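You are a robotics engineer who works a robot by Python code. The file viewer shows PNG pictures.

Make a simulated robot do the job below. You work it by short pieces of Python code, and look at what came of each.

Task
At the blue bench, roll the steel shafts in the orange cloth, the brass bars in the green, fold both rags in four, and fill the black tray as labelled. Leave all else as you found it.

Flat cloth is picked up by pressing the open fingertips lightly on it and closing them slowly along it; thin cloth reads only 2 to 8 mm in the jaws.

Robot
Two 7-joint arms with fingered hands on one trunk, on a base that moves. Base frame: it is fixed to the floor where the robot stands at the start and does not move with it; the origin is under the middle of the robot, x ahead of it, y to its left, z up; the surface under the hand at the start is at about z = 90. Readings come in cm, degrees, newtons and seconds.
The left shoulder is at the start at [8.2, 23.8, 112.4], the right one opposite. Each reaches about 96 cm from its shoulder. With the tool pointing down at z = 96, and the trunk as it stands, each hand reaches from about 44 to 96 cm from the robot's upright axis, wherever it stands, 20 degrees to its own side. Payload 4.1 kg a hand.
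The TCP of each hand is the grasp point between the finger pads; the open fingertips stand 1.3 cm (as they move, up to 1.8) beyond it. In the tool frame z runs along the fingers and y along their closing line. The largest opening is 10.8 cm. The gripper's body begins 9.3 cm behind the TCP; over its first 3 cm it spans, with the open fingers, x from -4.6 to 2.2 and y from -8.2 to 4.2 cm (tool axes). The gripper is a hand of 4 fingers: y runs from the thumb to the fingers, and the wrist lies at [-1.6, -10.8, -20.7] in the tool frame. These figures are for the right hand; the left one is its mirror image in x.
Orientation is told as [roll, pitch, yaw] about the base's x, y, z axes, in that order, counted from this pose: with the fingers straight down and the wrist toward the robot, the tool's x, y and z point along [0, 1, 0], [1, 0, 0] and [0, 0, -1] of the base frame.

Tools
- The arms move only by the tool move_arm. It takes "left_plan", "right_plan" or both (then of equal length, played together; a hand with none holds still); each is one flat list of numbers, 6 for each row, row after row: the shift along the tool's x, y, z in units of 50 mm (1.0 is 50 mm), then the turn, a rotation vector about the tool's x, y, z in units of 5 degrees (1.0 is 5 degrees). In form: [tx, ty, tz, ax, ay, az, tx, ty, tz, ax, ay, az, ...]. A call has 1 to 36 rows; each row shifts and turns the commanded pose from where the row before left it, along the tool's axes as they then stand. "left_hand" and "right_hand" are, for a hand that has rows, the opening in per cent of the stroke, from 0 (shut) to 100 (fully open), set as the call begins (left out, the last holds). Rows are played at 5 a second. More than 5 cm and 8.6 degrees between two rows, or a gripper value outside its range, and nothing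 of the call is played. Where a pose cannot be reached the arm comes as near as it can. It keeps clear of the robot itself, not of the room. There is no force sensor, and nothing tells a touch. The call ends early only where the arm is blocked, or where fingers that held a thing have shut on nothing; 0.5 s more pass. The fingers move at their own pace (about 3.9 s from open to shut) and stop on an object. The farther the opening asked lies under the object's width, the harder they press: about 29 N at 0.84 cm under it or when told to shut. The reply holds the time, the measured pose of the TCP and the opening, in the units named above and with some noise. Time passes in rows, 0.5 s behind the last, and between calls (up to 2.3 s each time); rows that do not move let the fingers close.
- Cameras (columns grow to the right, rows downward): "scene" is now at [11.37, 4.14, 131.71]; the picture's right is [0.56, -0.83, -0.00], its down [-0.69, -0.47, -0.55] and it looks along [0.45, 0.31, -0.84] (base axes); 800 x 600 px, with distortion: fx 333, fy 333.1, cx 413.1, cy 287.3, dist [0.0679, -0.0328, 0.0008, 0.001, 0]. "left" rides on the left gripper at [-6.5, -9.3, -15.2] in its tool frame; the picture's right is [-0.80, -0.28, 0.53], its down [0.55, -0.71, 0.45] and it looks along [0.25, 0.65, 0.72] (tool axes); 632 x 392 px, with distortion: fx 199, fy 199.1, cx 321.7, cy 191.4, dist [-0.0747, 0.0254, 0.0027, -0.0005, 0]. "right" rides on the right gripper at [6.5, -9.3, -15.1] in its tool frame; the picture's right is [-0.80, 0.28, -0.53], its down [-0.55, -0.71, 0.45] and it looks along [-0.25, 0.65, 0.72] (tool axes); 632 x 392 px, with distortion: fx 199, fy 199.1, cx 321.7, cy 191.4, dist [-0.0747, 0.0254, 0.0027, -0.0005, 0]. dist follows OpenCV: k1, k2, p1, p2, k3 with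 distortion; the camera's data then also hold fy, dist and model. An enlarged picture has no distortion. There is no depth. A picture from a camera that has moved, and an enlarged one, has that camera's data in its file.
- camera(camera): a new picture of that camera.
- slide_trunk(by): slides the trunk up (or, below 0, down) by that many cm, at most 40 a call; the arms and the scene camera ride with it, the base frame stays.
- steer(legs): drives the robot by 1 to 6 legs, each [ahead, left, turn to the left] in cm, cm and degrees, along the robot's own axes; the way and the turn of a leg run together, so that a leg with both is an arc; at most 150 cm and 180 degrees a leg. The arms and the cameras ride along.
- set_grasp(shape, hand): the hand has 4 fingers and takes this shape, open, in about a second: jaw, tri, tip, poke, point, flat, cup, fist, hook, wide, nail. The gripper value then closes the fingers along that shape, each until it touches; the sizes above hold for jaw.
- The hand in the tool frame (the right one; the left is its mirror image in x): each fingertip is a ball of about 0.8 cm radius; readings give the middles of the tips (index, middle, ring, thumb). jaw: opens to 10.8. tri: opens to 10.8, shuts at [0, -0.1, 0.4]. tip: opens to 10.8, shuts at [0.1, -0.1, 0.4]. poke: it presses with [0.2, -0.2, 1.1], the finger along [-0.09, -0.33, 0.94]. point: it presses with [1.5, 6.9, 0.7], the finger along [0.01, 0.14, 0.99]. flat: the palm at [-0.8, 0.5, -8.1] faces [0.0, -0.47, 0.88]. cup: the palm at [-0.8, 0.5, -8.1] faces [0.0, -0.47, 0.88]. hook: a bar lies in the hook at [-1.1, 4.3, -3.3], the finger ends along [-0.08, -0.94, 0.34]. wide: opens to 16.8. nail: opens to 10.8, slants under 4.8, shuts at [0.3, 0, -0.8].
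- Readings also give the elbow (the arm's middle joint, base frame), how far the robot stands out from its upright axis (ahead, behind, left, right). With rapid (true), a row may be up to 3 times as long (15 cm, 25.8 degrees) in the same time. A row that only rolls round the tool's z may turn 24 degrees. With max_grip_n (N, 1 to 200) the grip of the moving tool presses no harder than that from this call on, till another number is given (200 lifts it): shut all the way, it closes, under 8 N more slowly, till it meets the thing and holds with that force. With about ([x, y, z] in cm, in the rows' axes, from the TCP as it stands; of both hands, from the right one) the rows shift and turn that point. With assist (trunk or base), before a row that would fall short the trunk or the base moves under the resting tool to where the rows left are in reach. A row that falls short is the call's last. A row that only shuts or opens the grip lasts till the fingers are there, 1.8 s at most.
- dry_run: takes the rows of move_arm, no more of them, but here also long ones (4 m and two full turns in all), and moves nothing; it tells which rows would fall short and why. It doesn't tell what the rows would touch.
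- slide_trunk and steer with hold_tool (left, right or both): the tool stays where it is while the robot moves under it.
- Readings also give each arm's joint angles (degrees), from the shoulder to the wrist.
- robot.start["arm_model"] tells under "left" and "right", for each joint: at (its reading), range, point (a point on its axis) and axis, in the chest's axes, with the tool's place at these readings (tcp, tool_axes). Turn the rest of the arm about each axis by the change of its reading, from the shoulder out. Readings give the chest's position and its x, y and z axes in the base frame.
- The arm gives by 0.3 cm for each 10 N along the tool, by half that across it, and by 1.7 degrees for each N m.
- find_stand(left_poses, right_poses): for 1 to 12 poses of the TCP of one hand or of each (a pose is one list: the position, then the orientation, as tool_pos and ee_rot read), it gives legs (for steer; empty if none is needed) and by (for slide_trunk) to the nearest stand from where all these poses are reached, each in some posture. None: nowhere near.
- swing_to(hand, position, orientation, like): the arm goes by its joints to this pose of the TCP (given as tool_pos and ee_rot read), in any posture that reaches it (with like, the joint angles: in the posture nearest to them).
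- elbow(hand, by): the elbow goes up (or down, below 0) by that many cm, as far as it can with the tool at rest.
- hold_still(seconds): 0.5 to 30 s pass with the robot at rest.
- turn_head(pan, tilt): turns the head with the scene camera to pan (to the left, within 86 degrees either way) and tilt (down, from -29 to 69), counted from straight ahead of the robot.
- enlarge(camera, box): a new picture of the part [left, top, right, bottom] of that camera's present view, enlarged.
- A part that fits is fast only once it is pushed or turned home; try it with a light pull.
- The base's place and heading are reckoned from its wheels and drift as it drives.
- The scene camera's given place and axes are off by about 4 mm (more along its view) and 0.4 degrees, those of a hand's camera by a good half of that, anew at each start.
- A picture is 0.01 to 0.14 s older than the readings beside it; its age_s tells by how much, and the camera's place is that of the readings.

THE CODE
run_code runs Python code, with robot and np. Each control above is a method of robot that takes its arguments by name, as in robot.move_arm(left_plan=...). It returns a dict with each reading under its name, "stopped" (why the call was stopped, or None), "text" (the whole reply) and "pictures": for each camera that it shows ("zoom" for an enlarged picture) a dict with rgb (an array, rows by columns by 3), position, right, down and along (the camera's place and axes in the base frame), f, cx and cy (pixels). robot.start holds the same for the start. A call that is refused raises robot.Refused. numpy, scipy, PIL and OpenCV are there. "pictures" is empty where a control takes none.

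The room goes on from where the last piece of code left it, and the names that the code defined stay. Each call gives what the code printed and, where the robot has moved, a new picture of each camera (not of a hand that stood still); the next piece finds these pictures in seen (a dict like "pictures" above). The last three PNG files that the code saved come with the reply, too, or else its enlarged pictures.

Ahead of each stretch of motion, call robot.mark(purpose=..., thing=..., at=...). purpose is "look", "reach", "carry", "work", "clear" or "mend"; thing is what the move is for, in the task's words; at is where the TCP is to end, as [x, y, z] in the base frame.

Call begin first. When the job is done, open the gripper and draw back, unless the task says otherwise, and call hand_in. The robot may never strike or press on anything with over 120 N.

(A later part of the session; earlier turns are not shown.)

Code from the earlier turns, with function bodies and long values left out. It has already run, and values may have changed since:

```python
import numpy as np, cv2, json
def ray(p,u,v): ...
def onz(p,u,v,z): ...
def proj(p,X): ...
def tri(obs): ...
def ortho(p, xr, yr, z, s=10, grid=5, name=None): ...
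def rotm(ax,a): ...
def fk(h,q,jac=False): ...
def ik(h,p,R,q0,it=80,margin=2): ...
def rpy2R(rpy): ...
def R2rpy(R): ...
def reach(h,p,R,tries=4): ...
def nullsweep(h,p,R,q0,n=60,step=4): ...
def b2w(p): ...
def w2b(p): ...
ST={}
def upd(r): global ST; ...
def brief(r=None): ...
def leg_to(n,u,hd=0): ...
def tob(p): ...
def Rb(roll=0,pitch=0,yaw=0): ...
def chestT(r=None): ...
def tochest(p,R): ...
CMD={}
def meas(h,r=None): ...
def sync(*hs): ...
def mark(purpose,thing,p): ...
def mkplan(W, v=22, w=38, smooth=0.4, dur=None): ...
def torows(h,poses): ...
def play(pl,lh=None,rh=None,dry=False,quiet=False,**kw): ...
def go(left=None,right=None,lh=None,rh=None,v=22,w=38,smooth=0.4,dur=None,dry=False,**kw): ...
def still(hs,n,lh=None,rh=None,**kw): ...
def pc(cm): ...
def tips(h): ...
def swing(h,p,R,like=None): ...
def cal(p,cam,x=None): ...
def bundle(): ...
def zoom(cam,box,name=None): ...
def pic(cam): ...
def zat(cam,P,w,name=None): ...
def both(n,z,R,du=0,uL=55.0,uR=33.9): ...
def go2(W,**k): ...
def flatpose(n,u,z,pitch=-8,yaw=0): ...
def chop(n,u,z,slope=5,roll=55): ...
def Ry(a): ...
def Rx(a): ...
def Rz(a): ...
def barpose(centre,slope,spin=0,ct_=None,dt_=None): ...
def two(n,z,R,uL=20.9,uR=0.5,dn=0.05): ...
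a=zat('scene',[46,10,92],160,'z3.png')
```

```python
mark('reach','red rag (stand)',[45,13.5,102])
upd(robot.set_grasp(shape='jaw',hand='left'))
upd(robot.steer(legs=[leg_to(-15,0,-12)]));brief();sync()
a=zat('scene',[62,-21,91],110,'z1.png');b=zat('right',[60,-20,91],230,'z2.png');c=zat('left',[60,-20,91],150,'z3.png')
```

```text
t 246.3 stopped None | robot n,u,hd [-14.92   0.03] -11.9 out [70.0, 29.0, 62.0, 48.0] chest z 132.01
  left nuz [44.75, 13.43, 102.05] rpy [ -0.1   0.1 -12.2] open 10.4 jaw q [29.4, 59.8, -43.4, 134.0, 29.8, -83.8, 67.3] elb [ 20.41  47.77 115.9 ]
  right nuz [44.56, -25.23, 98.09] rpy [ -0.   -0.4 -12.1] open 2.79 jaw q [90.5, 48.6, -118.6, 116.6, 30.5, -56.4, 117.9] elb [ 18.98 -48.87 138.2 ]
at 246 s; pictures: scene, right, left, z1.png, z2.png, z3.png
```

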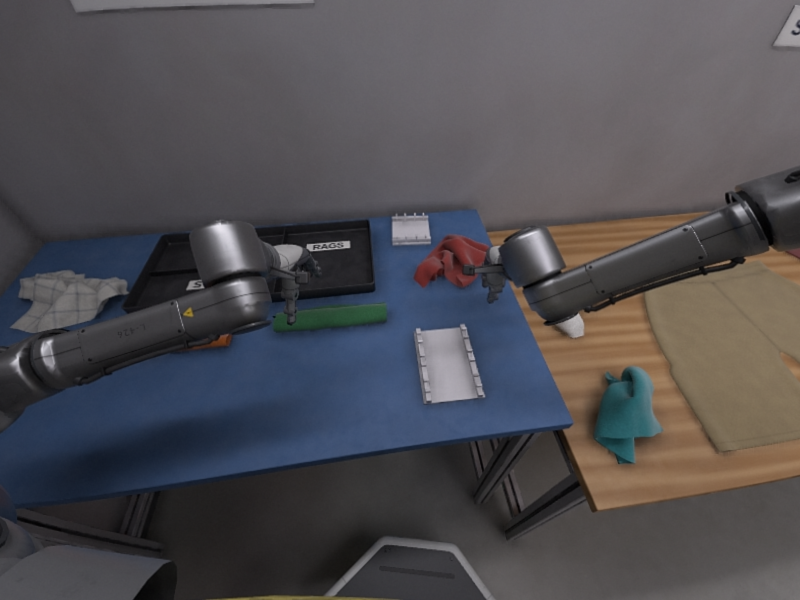

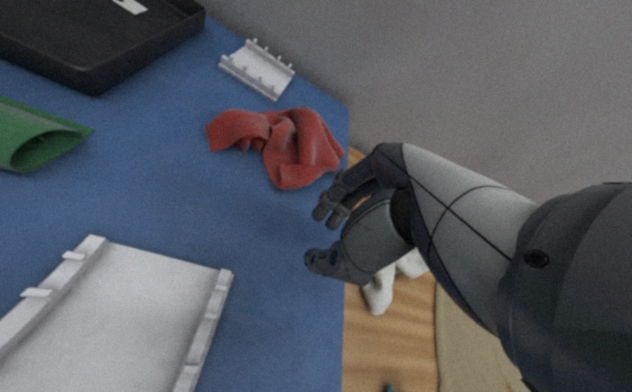

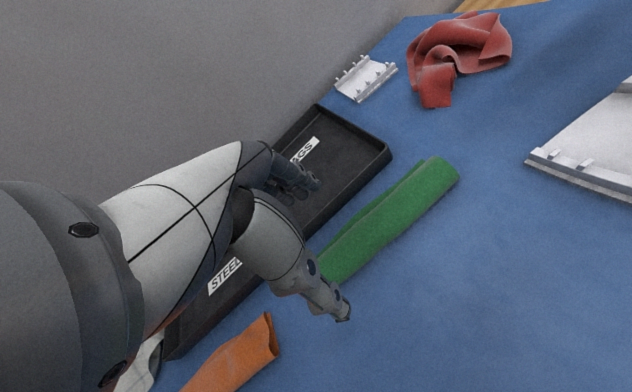

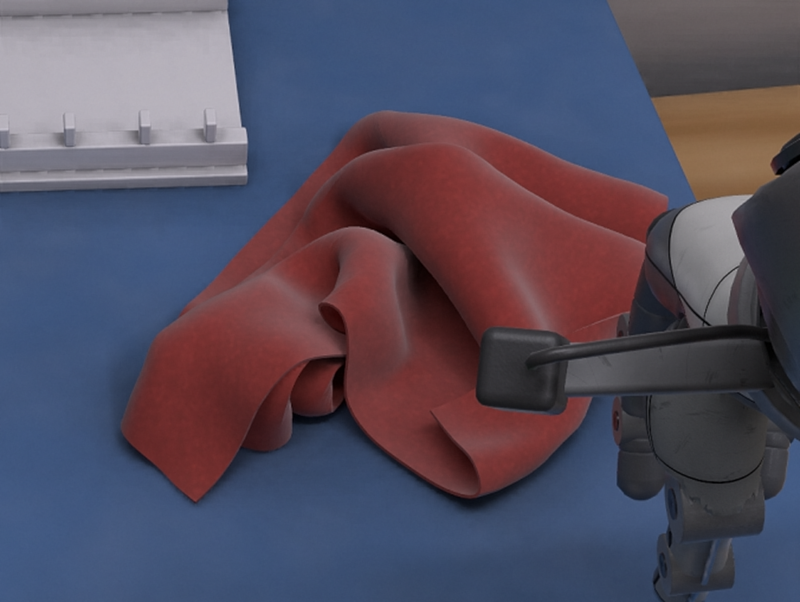

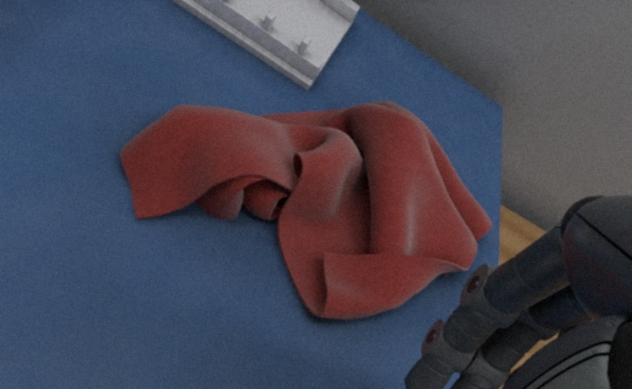

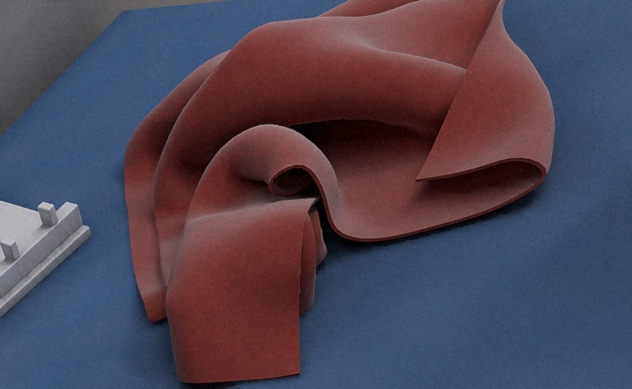

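```python
pts={'C1':[(a,196,502),(b,136,219),(c,299,375)],'C1b':[(a,121,430),(b,121,154),(c,178,382)],'C2':[(a,430,410),(b,324,254),(c,416,180)],'fold2':[(a,478,487),(b,324,313),(c,546,170)],
     'arch':[(a,310,359),(b,250,176),(c,305,218)],'curl':[(a,320,305),(b,294,156),(c,271,184)],'low':[(a,360,428),(b,280,235),(c,355,241)],'C2e':[(b,468,269),(c,503,2)]}
for k,v in pts.items(): print(k,*tri(v))
J=tri(pts['arch'])[0]+[1,-2,0]
a2=zat('scene',J,55,'z1.png');b2=zat('right',J,80,'z2.png');c2=zat('left',J,70,'z3.png')
```

```text
C1 [ 53.98 -12.1   90.06] [0.07, 0.06, 0.06]
C1b [57.73 -9.92 90.1 ] [0.1, 0.36, 0.4]
C2 [ 56.36 -20.91  91.09] [0.03, 0.09, 0.1]
fold2 [ 52.39 -21.75  91.25] [0.05, 0.05, 0.01]
arch [ 56.97 -16.13  93.4 ] [0.42, 0.35, 0.13]
curl [ 59.71 -17.36  93.44] [0.02, 0.09, 0.08]
low [ 56.85 -18.47  90.22] [0.2, 0.04, 0.18]
C2e [ 60.28 -30.28  91.38] [0.08, 0.08]
at 246 s; pictures: z1.png, z2.png, z3.png
```

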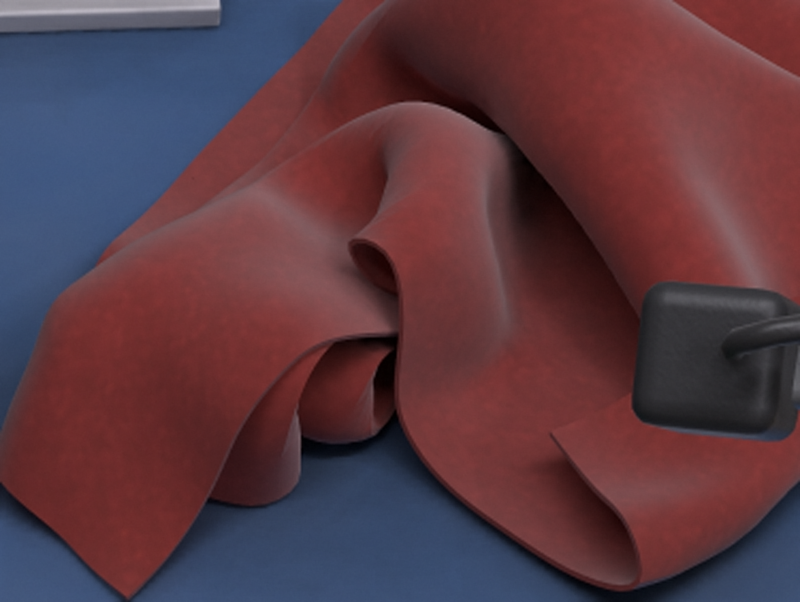

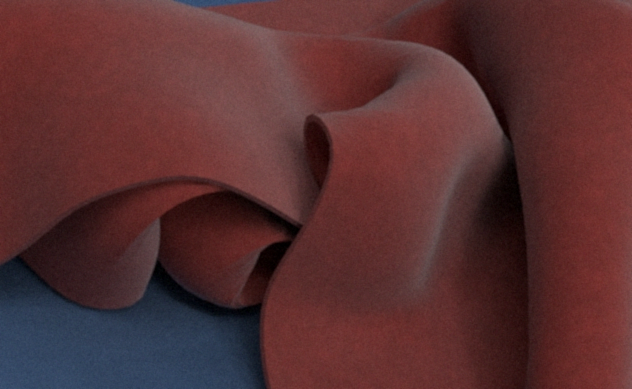

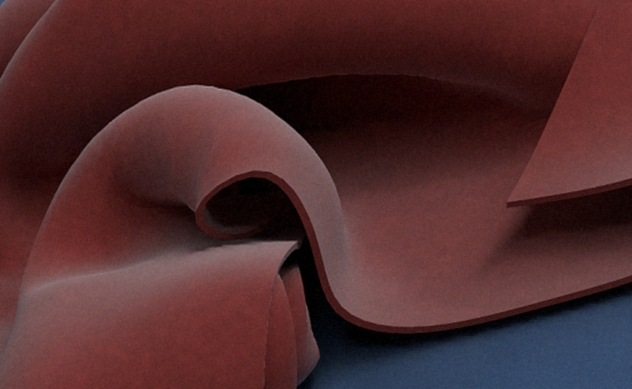

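```python
def thumbpose(h,pt,op,R):
    # pose that puts the thumb tip centre at pt, for opening op
    sx=1 if h=='left' else -1
    return np.array(pt,float)-R@np.array([0.07*sx,-(op/2+0.78),0.27]),R
RL=Rb(0,-7,10)
gL,_=thumbpose('left',[54.55,-12.15,90.9],2.6,RL);print(gL)
Wp=[(gL+[-3,5,7],RL),(gL+[0,0,4],RL),(gL,RL)]
go(left=Wp,right=[([42,-31,99],Rb(0,0,0)),(None,None),(None,None)],dry=True);
```

```text
[ 56.56 -11.87  91.42]
10 rows: every row is in reach
left fingertips at the last pose, as now bent (base frame): [[63.5, 7.8, 91.8], [62.6, 9.5, 91.8], [61.8, 11.0, 92.2], [51.9, 3.6, 90.5]]
right fingertips at the last pose, as now bent (base frame): [[51.2, -15.6, 98.5], [51.8, -17.3, 98.5], [52.3, -19.1, 98.9], [47.5, -17.8, 98.6]]
at 246 s; pictures: scene
```

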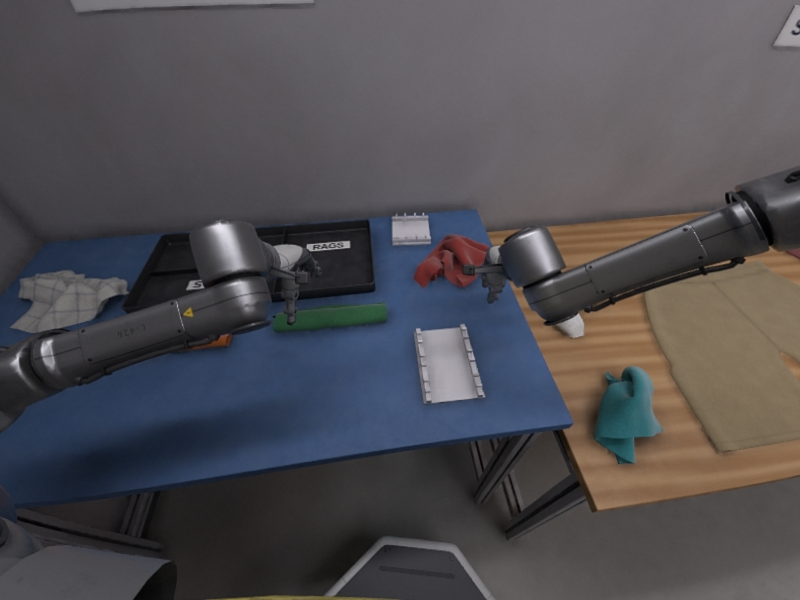

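```python
mark('reach','red rag, left corner',gL)
go(left=Wp,right=[([42,-31,99],Rb(0,0,0)),(None,None),(None,None)],lh=pc(2.6),dur=[1.8,0.7,0.9])
print(tips('left'))
a=zat('scene',[57,-13,91],90,'z1.png');b=zat('right',[57,-13,91],150,'z2.png');c=zat('left',[57,-13,91],170,'z3.png')
```

```text
left t 251.3 at [56.58, -12.01, 91.63] err [0.01, -0.14, 0.21] [0.0, -0.2, 0.1] open 2.28 elb [ 28.83  18.28 109.4 ] q [50, 16, -63, 80, 7, -87, 90]
right t 251.3 at [42.06, -31.15, 98.96] err [0.06, -0.15, -0.04] [0.2, -0.1, -0.1] open 2.79 elb [ 13.44 -54.15 139.7 ] q [90, 60, -122, 119, 23, -42, 107]
[[ 58.82 -12.46  91.41]
 [ 58.44 -10.6   91.39]
 [ 58.11  -8.99  91.96]
 [ 54.56 -12.28  91.1 ]]
at 251 s; pictures: scene, right, left, z1.png, z2.png, z3.png
```

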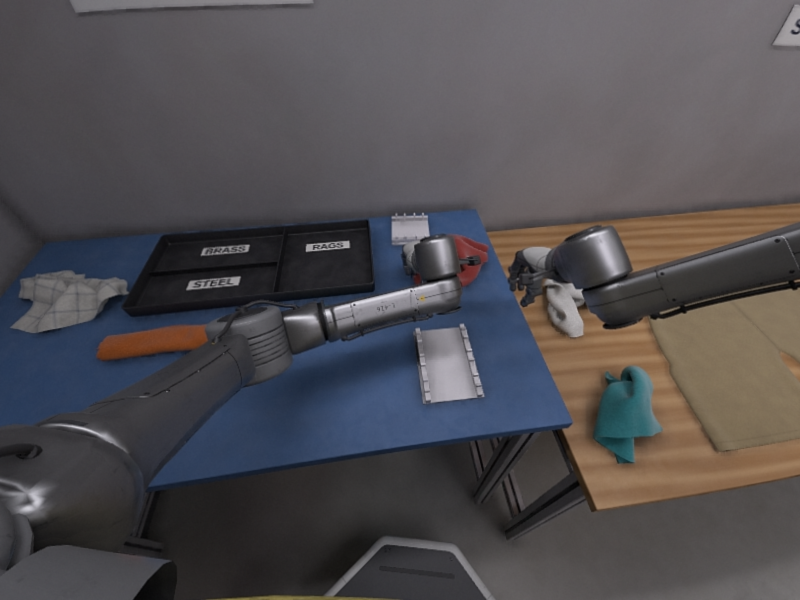

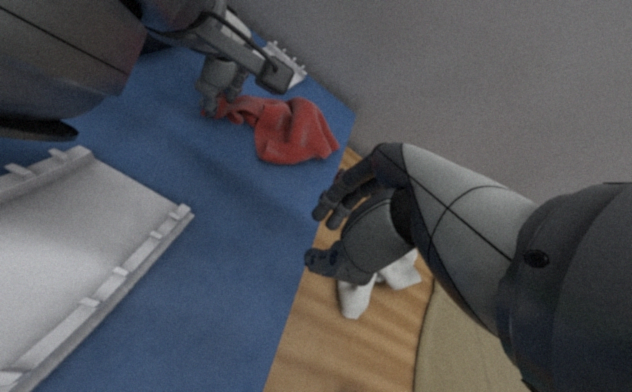

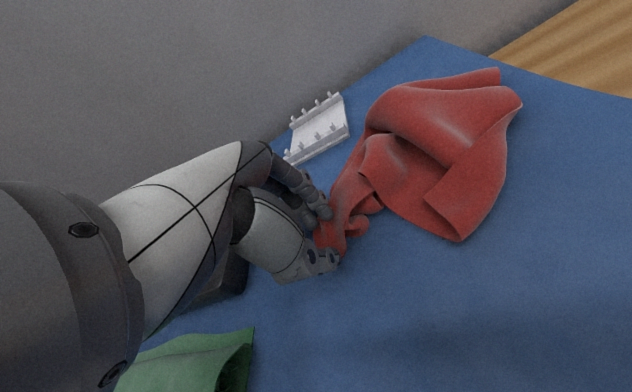

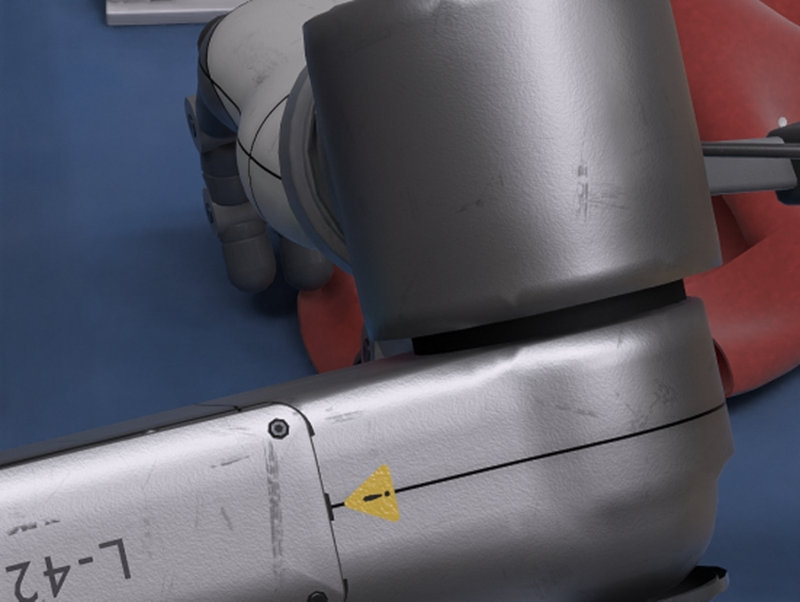

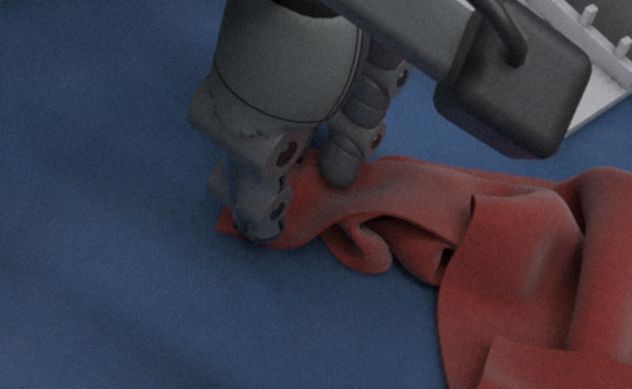

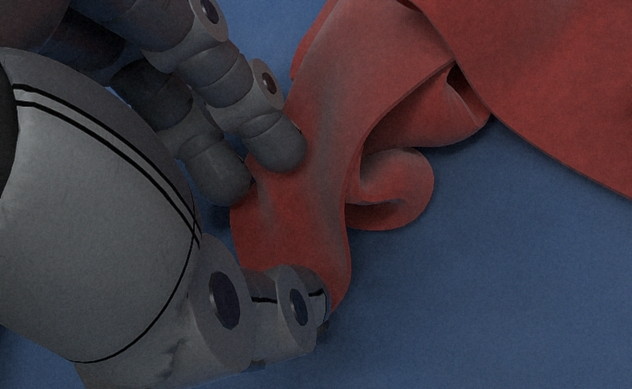

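```python
yv=RL@[0,1,0];yv[2]=0
mark('work','red rag, pinch the left corner',gL+yv*1.7)
go(left=[(gL+yv*1.7+[0,0,0.05],RL)],lh=0,dur=[0.8],smooth=0.2)
print(tips('left'))
mark('work','red rag, lift the left corner',[55,-8,97])
go(left=[(gL+yv*1.7+[0,0,2],RL),([55,-8,97],Rb(0,-7,0))],v=[4,8])
print(tips('left'))
b=zat('right',[57,-13,93],200,'z2.png');c=zat('left',[57,-15,92],260,'z3.png')
```

```text
left t 252.8 at [58.19, -11.75, 91.58] err [-0.04, -0.18, 0.11] [0.0, -0.2, 0.1] open 0.0 elb [ 29.15  17.97 109.9 ] q [51, 16, -62, 77, 8, -85, 89]
[[ 58.54 -12.46  91.17]
 [ 58.26 -10.67  91.07]
 [ 57.87  -9.09  91.49]
 [ 57.83 -11.95  91.24]]
left t 255.8 at [55.03, -8.04, 96.98] err [0.03, -0.04, -0.02] [0.3, 0.1, 0.2] open 0.0 elb [ 29.67  24.93 110.8 ] q [49, 26, -60, 97, 12, -89, 81]
[[55.67 -9.05 96.61]
 [54.94 -6.96 96.68]
 [55.42 -5.34 96.97]
 [54.78 -8.21 96.93]]
at 256 s; pictures: scene, left, z2.png, z3.png
```

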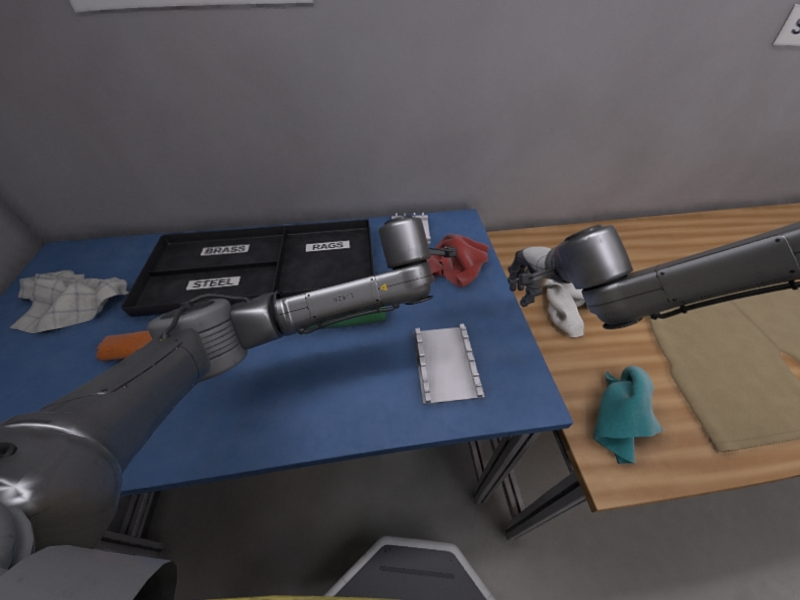

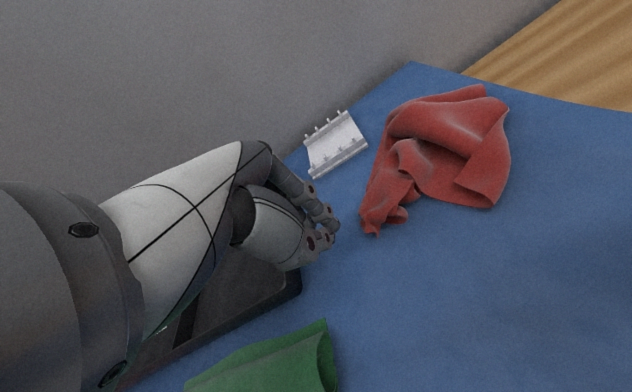

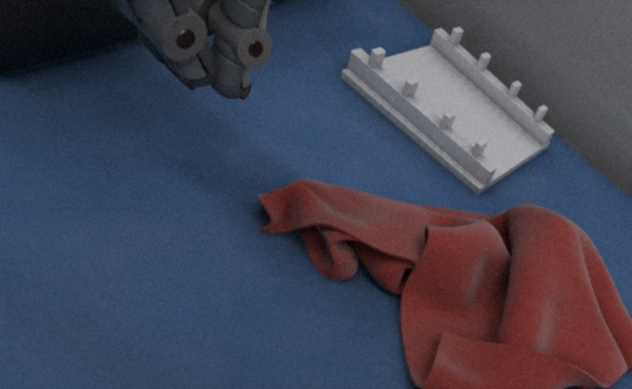

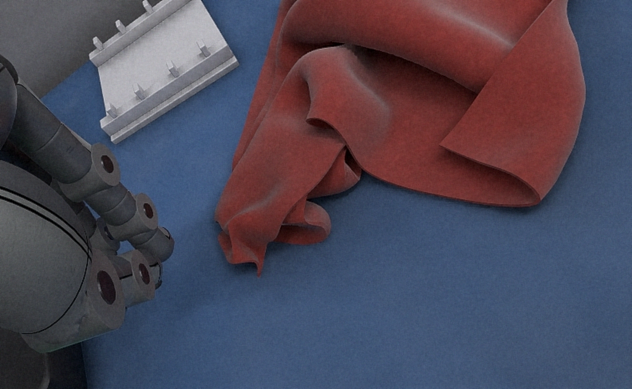

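```python
b=zat('right',[57,-12.5,91],70,'z2.png');c=zat('left',[57,-12.5,91],100,'z3.png')
```

```text
at 256 s; pictures: z2.png, z3.png
```

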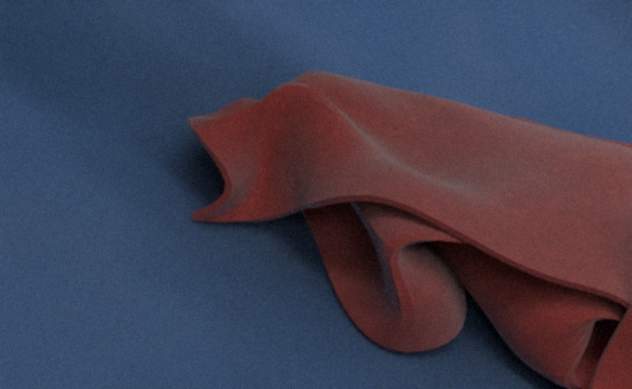

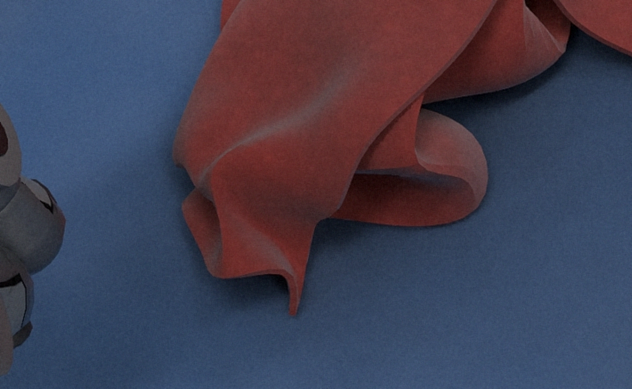

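```python
pts={'tip':[(b,193,217),(c,294,317)],'p2':[(b,190,119),(c,216,277)],'p3':[(b,248,100),(c,184,205)],'ridge':[(b,305,73),(c,176,160)],'under0':[(b,305,213),(c,332,217)],'ruffle':[(b,400,352),(c,478,208)],'edgeA':[(b,350,198),(c,362,160)],'edgeB':[(b,465,243),(c,424,95)]}
for k,v in pts.items(): print(k,*tri(v))
```

```text
tip [ 55.57 -11.03  90.08] [0.05, 0.05]
p2 [ 56.36 -10.29  91.28] [0.05, 0.05]
p3 [ 58.54 -10.09  90.54] [0.03, 0.03]
ridge [ 59.16 -10.57  91.26] [0.09, 0.09]
under0 [ 56.27 -12.61  91.14] [0.0, 0.0]
ruffle [ 55.87 -14.87  89.86] [0.14, 0.14]
edgeA [ 55.95 -13.58  92.52] [0.13, 0.13]
edgeB [ 56.75 -15.14  92.31] [0.07, 0.07]
at 256 s; pictures: none, as the robot has not moved
```

```python
RD=Rb(0,-24,0)
Wp=[thumbpose('left',[56.2,-11.1,94.5],3.6,RD),thumbpose('left',[56.2,-11.1,90.75],3.6,RD),thumbpose('left',[49,-10.2,90.75],3.6,RD)]
go(left=Wp,dry=True)
mark('mend','red rag, draw the left corner out',Wp[-1][0])
go(left=Wp[:2],lh=pc(3.6),dur=[1.2,0.8])
print(tips('left'))
go(left=Wp[2:],v=6)
print(tips('left'))
b=zat('right',[53,-12,91],130,'z2.png');c=zat('left',[54,-13,91],200,'z3.png')
```

```text
7 rows: every row is in reach
left fingertips at the last pose, as now bent (base frame): [[53.1, 4.9, 91.8], [51.7, 6.7, 91.8], [51.6, 8.3, 92.1], [51.9, 5.4, 91.8]]
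left t 258.5 at [58.38, -11.21, 92.27] err [-0.07, -0.04, 0.22] [0.1, -0.1, 0.0] open 3.74 elb [ 27.92  22.03 108.3 ] q [47, 21, -69, 82, -11, -76, 92]
[[ 60.83 -12.09  92.97]
 [ 60.95 -10.19  92.93]
 [ 60.71  -8.37  93.32]
 [ 56.17 -11.01  91.05]]
left t 260.8 at [51.4, -10.4, 92.29] err [0.16, -0.13, 0.24] [-0.0, -0.3, 0.0] open 3.67 elb [ 25.92  24.33 106.1 ] q [42, 22, -71, 94, -15, -86, 93]
[[ 53.85 -11.28  93.  ]
 [ 53.97  -9.38  92.95]
 [ 53.74  -7.56  93.34]
 [ 49.27 -10.21  91.  ]]
at 261 s; pictures: scene, left, z2.png, z3.png
```

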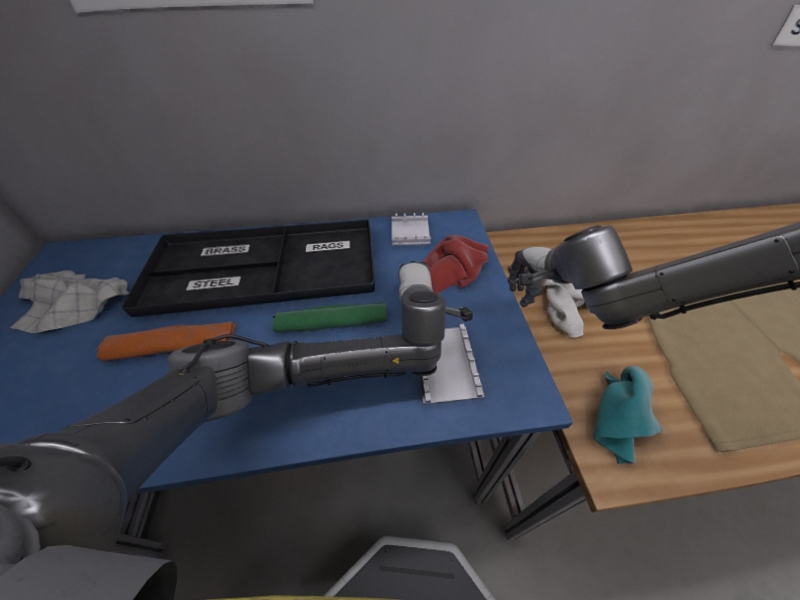

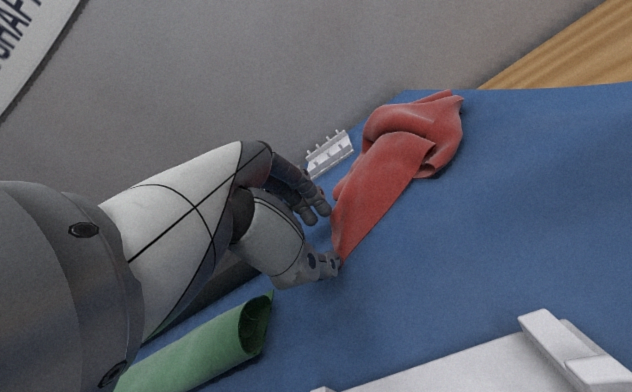

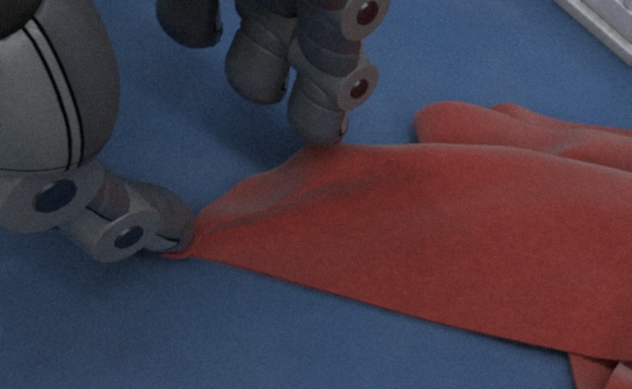

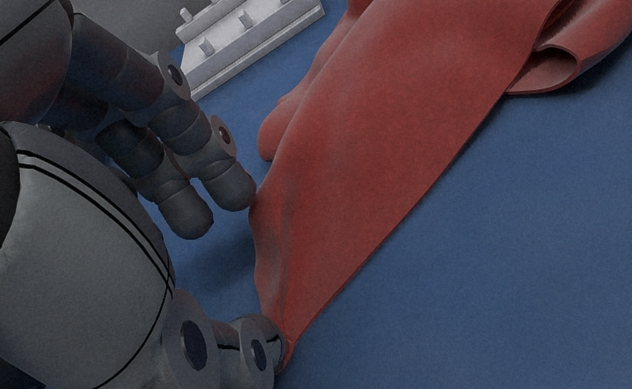

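```python
RL=Rb(0,-2,-24)
Wp=[thumbpose('left',[49.1,-10.25,90.8],3.7,Rb(0,-16,-20)),thumbpose('left',[49.1,-10.25,90.75],3.7,RL)]
mark('reach','red rag, left corner',Wp[-1][0])
go(left=Wp,w=25)
print(tips('left'))
b=zat('right',[53,-12,91],130,'z2.png');c=zat('left',[54,-13,91],200,'z3.png')
```

```text
left t 263.3 at [51.6, -11.44, 91.32] err [0.14, -0.06, 0.21] [-0.1, 0.1, -0.0] open 2.69 elb [ 30.83  27.29 113.1 ] q [52, 31, -71, 97, 22, -68, 71]
[[ 53.16 -13.    91.04]
 [ 53.89 -11.37  91.  ]
 [ 54.13  -9.53  91.27]
 [ 49.96 -10.58  91.16]]
at 263 s; pictures: scene, left, z2.png, z3.png
```

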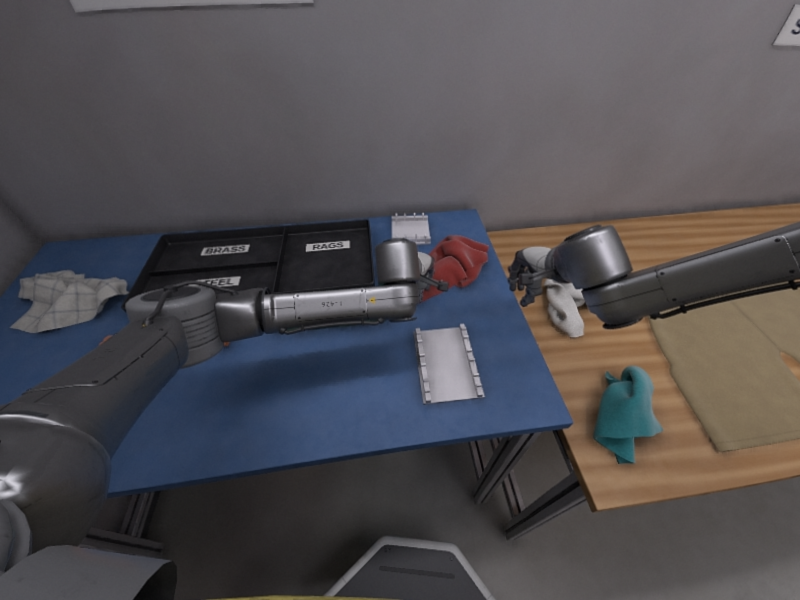

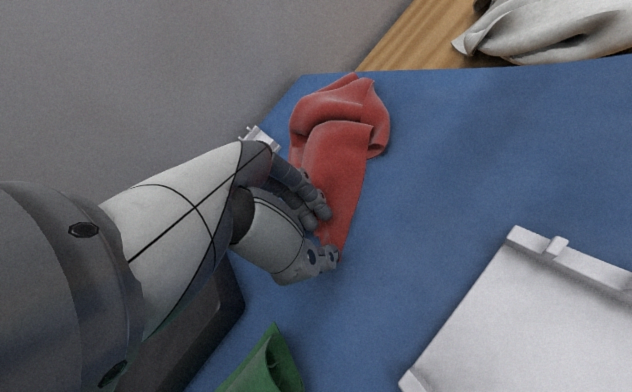

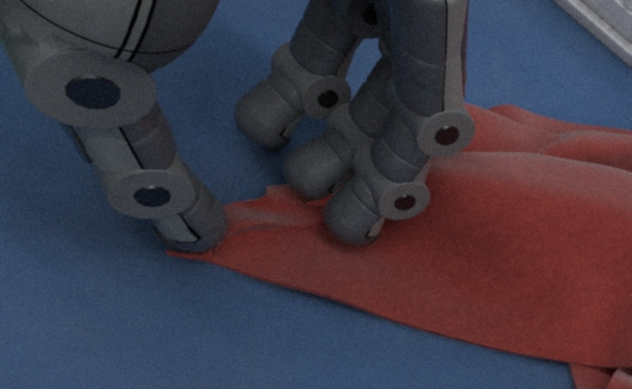

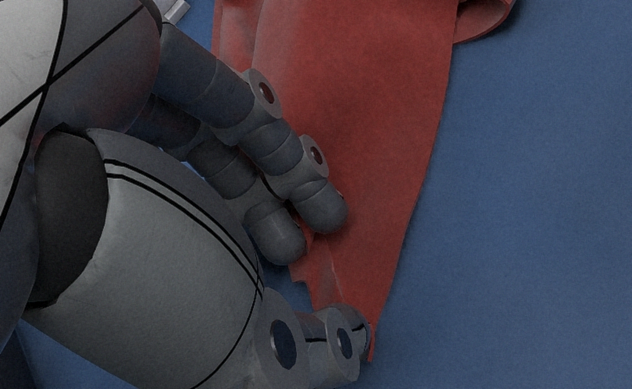

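```python
RL=Rb(0,-1,-30)
Wp=[thumbpose('left',[49.85,-10.55,90.95],3.4,Rb(0,-10,-27)),thumbpose('left',[49.85,-10.55,90.95],4.6,Rb(0,-10,-30))]
go(left=Wp,lh=pc(4.6),dur=[0.3,0.5],smooth=0.2)
go(left=[thumbpose('left',[49.85,-10.55,90.78],4.6,RL)],w=20)
print(tips('left'))
b=zat('right',[53,-12,91],130,'z2.png');c=zat('left',[54,-13,91],200,'z3.png')
```

```text
left t 265.5 at [52.43, -12.17, 91.76] err [0.03, -0.06, 0.01] [0.2, 0.1, 0.0] open 3.37 elb [ 30.02  28.7  112.2 ] q [50, 33, -72, 97, 13, -59, 70]
left t 266.8 at [52.55, -12.33, 91.37] err [0.08, -0.19, 0.27] [-0.1, -0.4, -0.1] open 3.3 elb [ 31.85  26.87 114.7 ] q [55, 32, -73, 95, 26, -62, 66]
[[ 54.07 -14.16  91.05]
 [ 55.02 -12.57  91.06]
 [ 55.53 -10.93  91.43]
 [ 50.71 -10.94  91.13]]
at 267 s; pictures: scene, left, z2.png, z3.png
```

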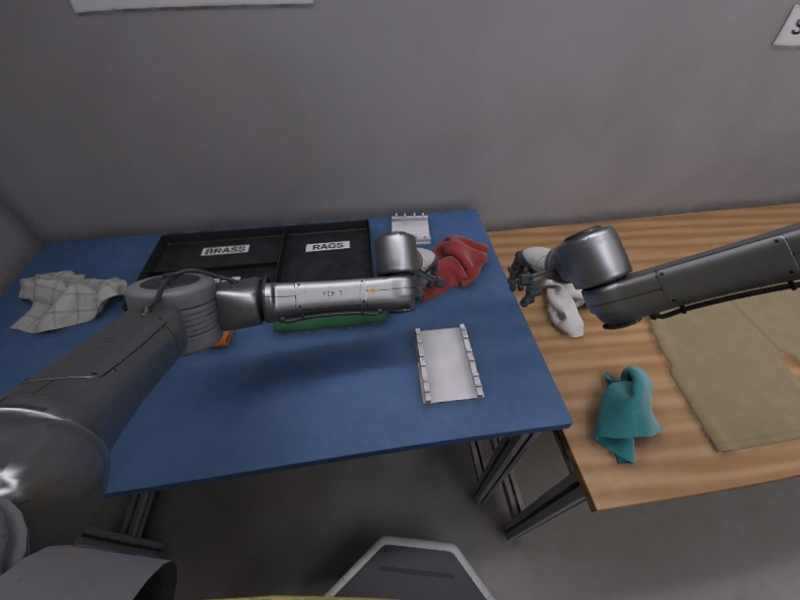

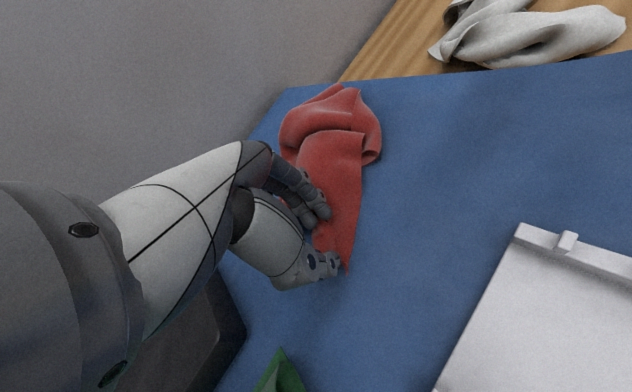

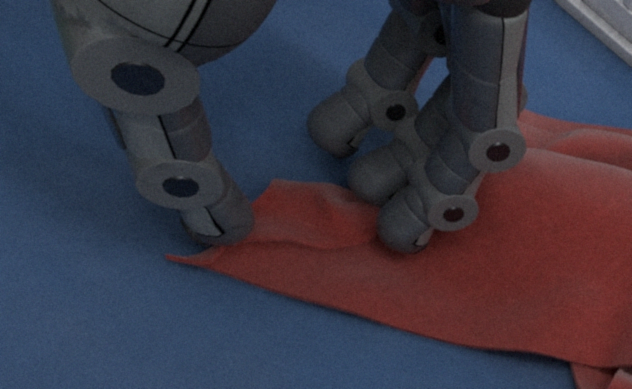

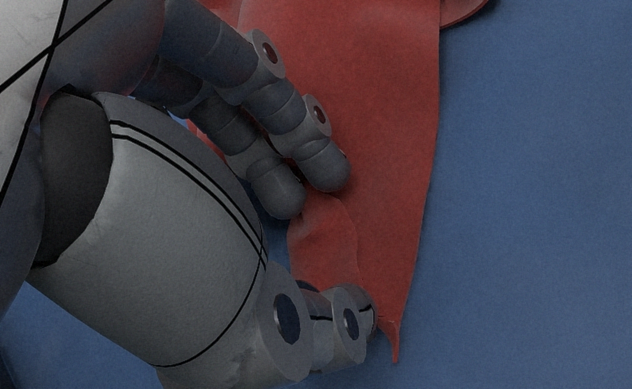

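```python
p0=CMD['left'][0].copy();yv=RL@[0,1,0];yv[2]=0
mark('work','red rag, pinch the left corner',p0)
go(left=[(p0+yv*0.3,RL)],lh=0,dur=[1.4],smooth=0.2,max_grip_n=29)
print(tips('left'))
b=zat('right',[53,-12,91],130,'z1.png')
mark('work','red rag, lift the left corner',p0+[0,0,3.5])
go(left=[(p0+yv*0.6+[0,0,3.5],RL)],v=4)
print(tips('left'))
b=zat('right',[53,-12,93],130,'z2.png');c=zat('left',[54,-13,92],200,'z3.png')
```

```text
STOPPED time: 269.1
left_tool_pos: [53.94, 3.97, 91.34]
left_ee_rot: [0.1, -1.2, -12.6]
left_opening: 0.0
left_shape: jaw
left_fingertips: [[-1.17, 0.43, 0.45], [1.05, -0.11, 0.29], [2.7, 0.03, -0.04], [-0.14, 0.01, 0.23]]
left_joint angles: [54.7, 31.6, -73.2, 94.3, 26.4, -61.8, 65.6]
left_elbow: [22.3, 35.1, 114.7]
right_tool_pos: [49.51, -16.99, 98.94]
right_ee_rot: [0.2, -0.1, 17.4]
right_opening: 2.79
right_shape: jaw
right_fingertips: [[0.83, 2.12, 0.35], [-1.01, 2.11, 0.45], [-2.8, 2.08, 0.06], [-0.12, -2.1, 0.31]]
right_joint angles: [90.2, 60.1, -122.1, 119.0, 22.7, -42.6, 106.7]
right_elbow: [29.2, -47.6, 139.8]
left joints allow a turn about the tool's z of: [50.0, -120.0]
trunk travel left (down, up): [-82.7, 11.3]
robot x, y, heading: [-14.25, -4.46, 5.6]
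stands out: [74.0, 29.0, 43.0, 55.0]
chest position: [-13.59, -4.8, 132.01]
chest axes: [[0.9954, 0.0956, -0.0046], [-0.0956, 0.9954, 0.0007], [0.0046, -0.0002, 1.0]]
head pan, tilt: [5.0, 48.0]
stopped in row 6 (left hand): the held thing left the tool; the commanded pose is now the measured one
Traceback (most recent call last):
  File "code80", line 4, in <module>
    go(left=[(p0+yv*0.3,RL)],lh=0,dur=[1.4],smooth=0.2,max_grip_n=29)
    ~~^^^^^^^^^^^^^^^^^^^^^^^^^^^^^^^^^^^^^^^^^^^^^^^^^^^^^^^^^^^^^^^
  File "code14", line 57, in go
    return play(mkplan(W,v,w,smooth,dur),lh,rh,dry,**kw)
  File "code14", line 49, in play
    print('STOPPED',r['text']);raise RuntimeError('stopped')
                               ^^^^^^^^^^^^^^^^^^^^^^^^^^^^^
RuntimeError: stopped
at 269 s; pictures: scene, left
```

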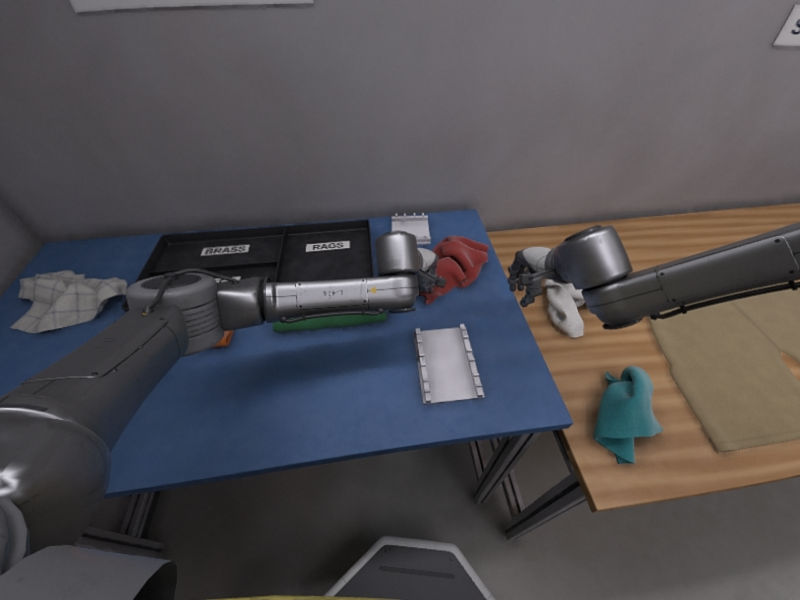

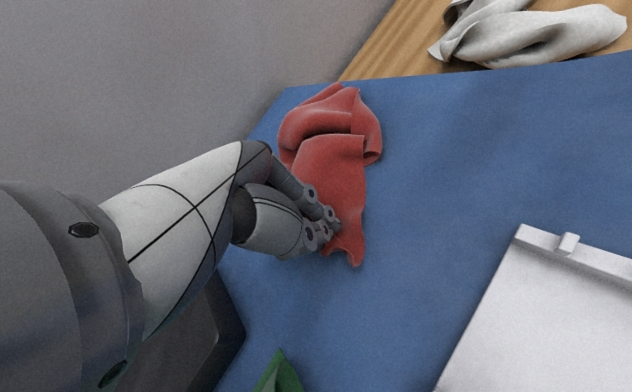

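```python
sync('left')
b=zat('right',[53,-12,91],100,'z2.png');c=zat('left',[53,-13,91],130,'z3.png');print(tips('left'))
```

```text
[[ 52.43 -13.67  90.9 ]
 [ 53.07 -11.47  91.05]
 [ 54.02 -10.11  91.39]
 [ 52.58 -12.56  91.11]]
at 270 s; pictures: z2.png, z3.png
```

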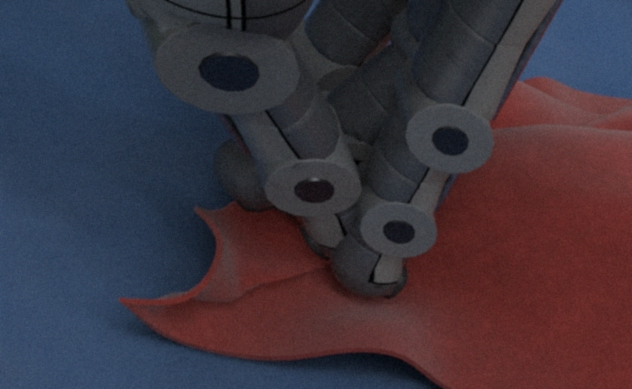

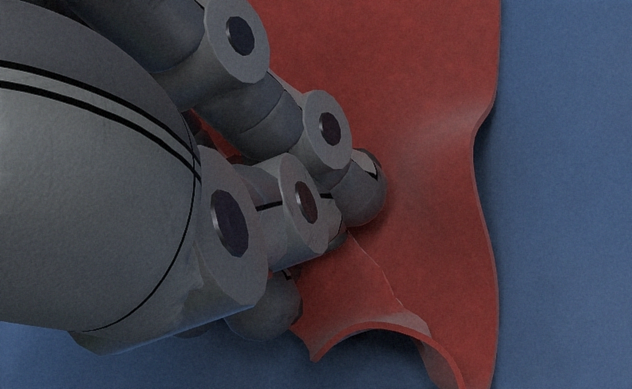

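```python
RL=Rb(0,-5,-28)
Wp=[(CMD['left'][0]+[0,0,2.6],None),thumbpose('left',[47.8,-10,93.6],3.8,RL)]
mark('mend','red rag, take the left corner anew',Wp[-1][0])
go(left=Wp[:1],v=6)
go(left=Wp[1:],lh=pc(3.8),dur=[1.0])
print(tips('left'))
b=zat('right',[51,-12,91],100,'z2.png');c=zat('left',[51,-12,91],130,'z3.png')
```

```text
left t 271.9 at [52.64, -12.37, 93.79] err [-0.0, 0.06, -0.15] [0.0, 0.0, -0.0] open 0.0 elb [ 32.35  27.13 115.8 ] q [56, 33, -72, 97, 28, -64, 65]
left t 273.6 at [50.06, -11.22, 94.0] err [-0.04, 0.08, -0.1] [0.0, 0.1, -0.2] open 3.81 elb [ 30.93  29.25 114.01] q [52, 34, -72, 104, 20, -67, 70]
[[ 52.03 -13.2   93.86]
 [ 52.92 -11.69  93.85]
 [ 53.72 -10.12  94.26]
 [ 47.69  -9.78  93.5 ]]
at 274 s; pictures: scene, left, z2.png, z3.png
```

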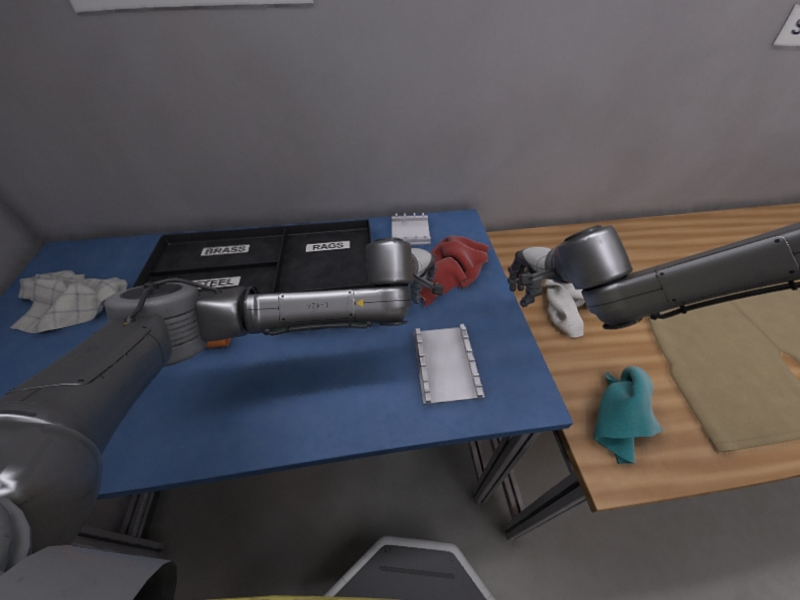

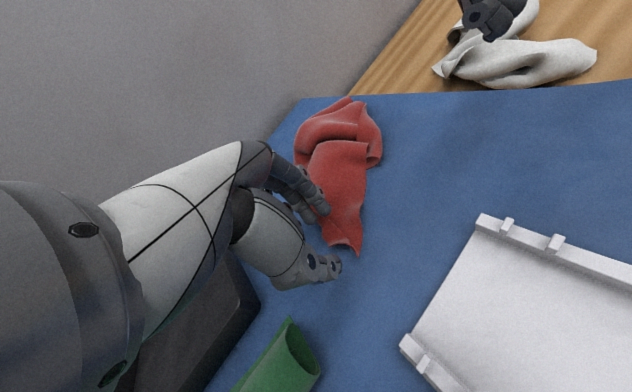

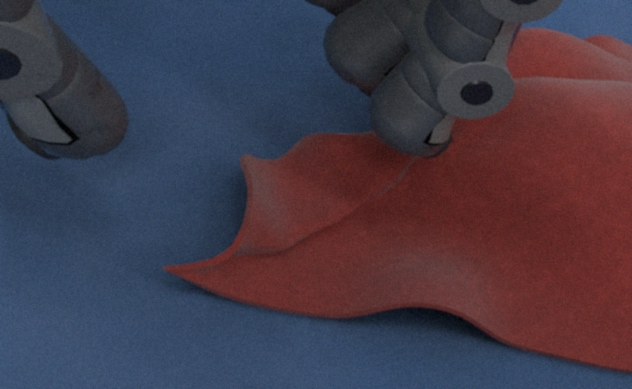

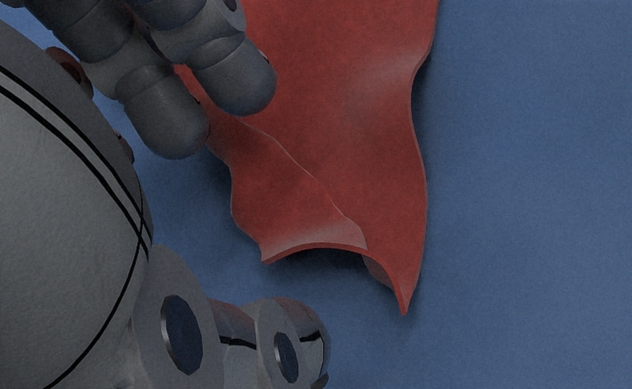

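```python
pts={'corner':[(b,245,157),(c,262,262)],'sharp':[(b,164,269),(c,404,315)],'mid':[(b,236,248),(c,362,250)],'left':[(b,312,134),(c,232,205)],'hump':[(b,430,308),(c,411,95)]}
for k,v in pts.items(): print(k,*tri(v))
```

```text
corner [ 51.45 -10.05  90.31] [0.06, 0.06]
sharp [ 47.85 -11.11  90.25] [0.03, 0.03]
mid [ 49.22 -11.64  90.5 ] [0.15, 0.15]
left [ 52.71 -10.65  90.81] [0.08, 0.08]
hump [ 50.5  -15.07  90.62] [0.06, 0.06]
at 274 s; pictures: none, as the robot has not moved
```

```python
sync('left')
RL=Rb(0,-4,-17)
Wp=[thumbpose('left',[48.75,-12.3,92.5],3.8,RL),thumbpose('left',[48.75,-12.3,90.62],3.8,RL)]
mark('mend','red rag, take the left corner anew',Wp[-1][0])
go(left=Wp,v=[8,4])
print(tips('left'))
b=zat('right',[51,-12,91],100,'z2.png');c=zat('left',[51,-12,91],130,'z3.png')
```

```text
left t 275.0 at [51.27, -13.18, 91.55] err [0.0, -0.03, 0.47] [-0.2, 0.1, 0.3] open 3.81 elb [ 30.59  24.85 112.1 ] q [52, 27, -72, 95, 17, -73, 79]
[[ 53.58 -14.72  91.37]
 [ 54.16 -13.07  91.36]
 [ 54.64 -11.37  91.76]
 [ 48.76 -12.26  91.01]]
at 275 s; pictures: scene, left, z2.png, z3.png
```

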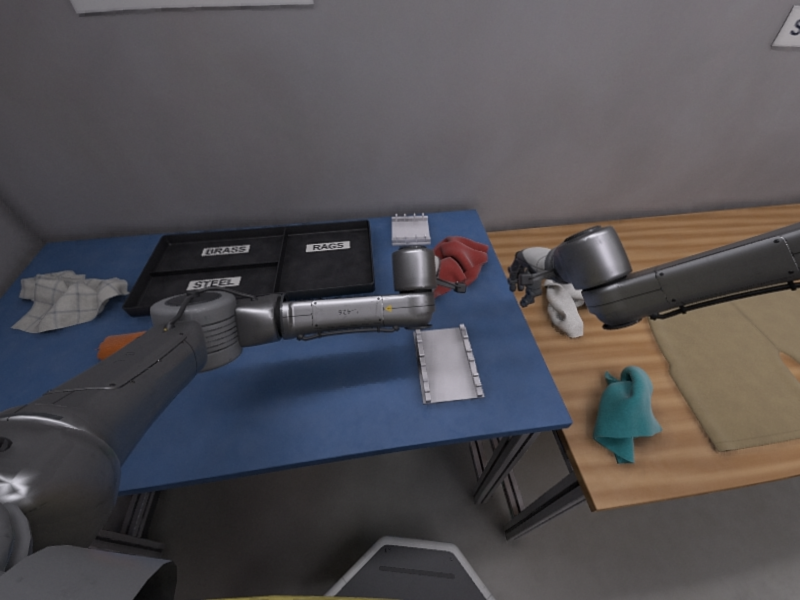

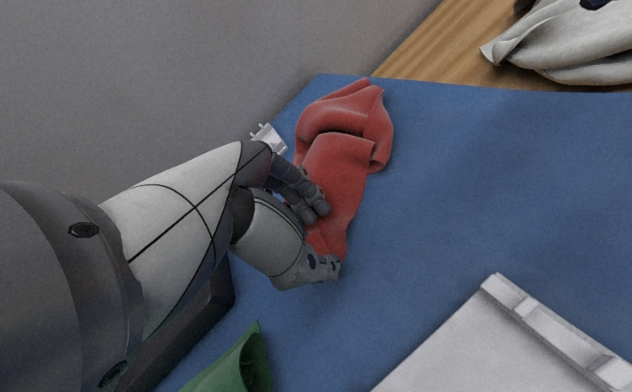

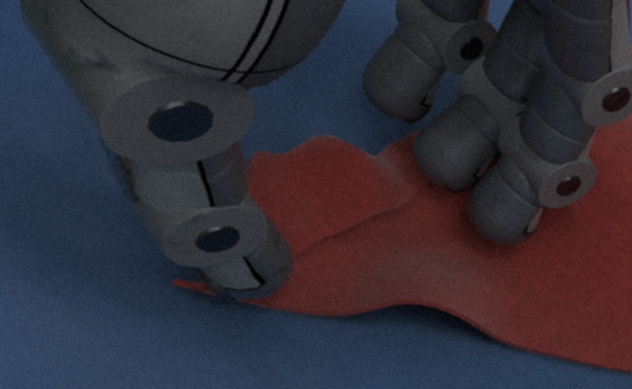

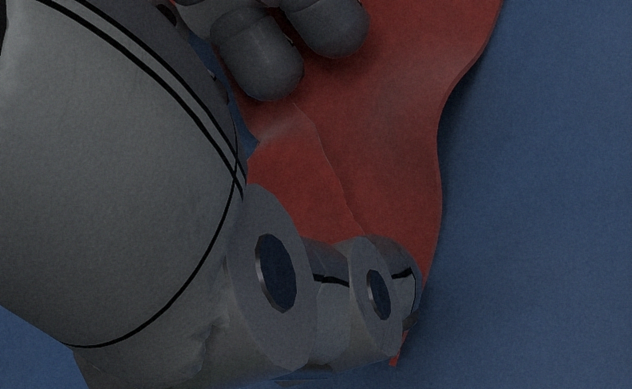

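```python
RL=Rb(0,-2,-17);p0=CMD['left'][0].copy();yv=RL@[0,1,0];yv[2]=0
mark('work','red rag, pinch the left corner',p0+yv*2.0)
go(left=[(p0+[0,0,0.0],RL),(p0+yv*2.0,RL)],lh=0,dur=[0.15,0.9],smooth=0.2,max_grip_n=20)
print(tips('left'),ST['left_fingertips'])
b=zat('right',[52,-13,91],100,'z2.png');c=zat('left',[52,-13,91],130,'z3.png')
```

```text
left t 276.9 at [53.25, -13.83, 91.46] err [0.08, -0.11, 0.38] [-0.2, 0.1, 0.2] open 1.12 elb [ 31.18  23.41 112.9 ] q [54, 26, -71, 90, 21, -71, 76]
[[ 53.42 -14.8   90.99]
 [ 53.65 -12.86  91.11]
 [ 54.16 -11.22  91.39]
 [ 50.15 -12.57  90.98]] [[-0.88, 0.42, 0.49], [1.05, 0.08, 0.35], [2.77, 0.11, 0.06], [0.32, -3.35, 0.36]]
at 277 s; pictures: scene, left, z2.png, z3.png
```

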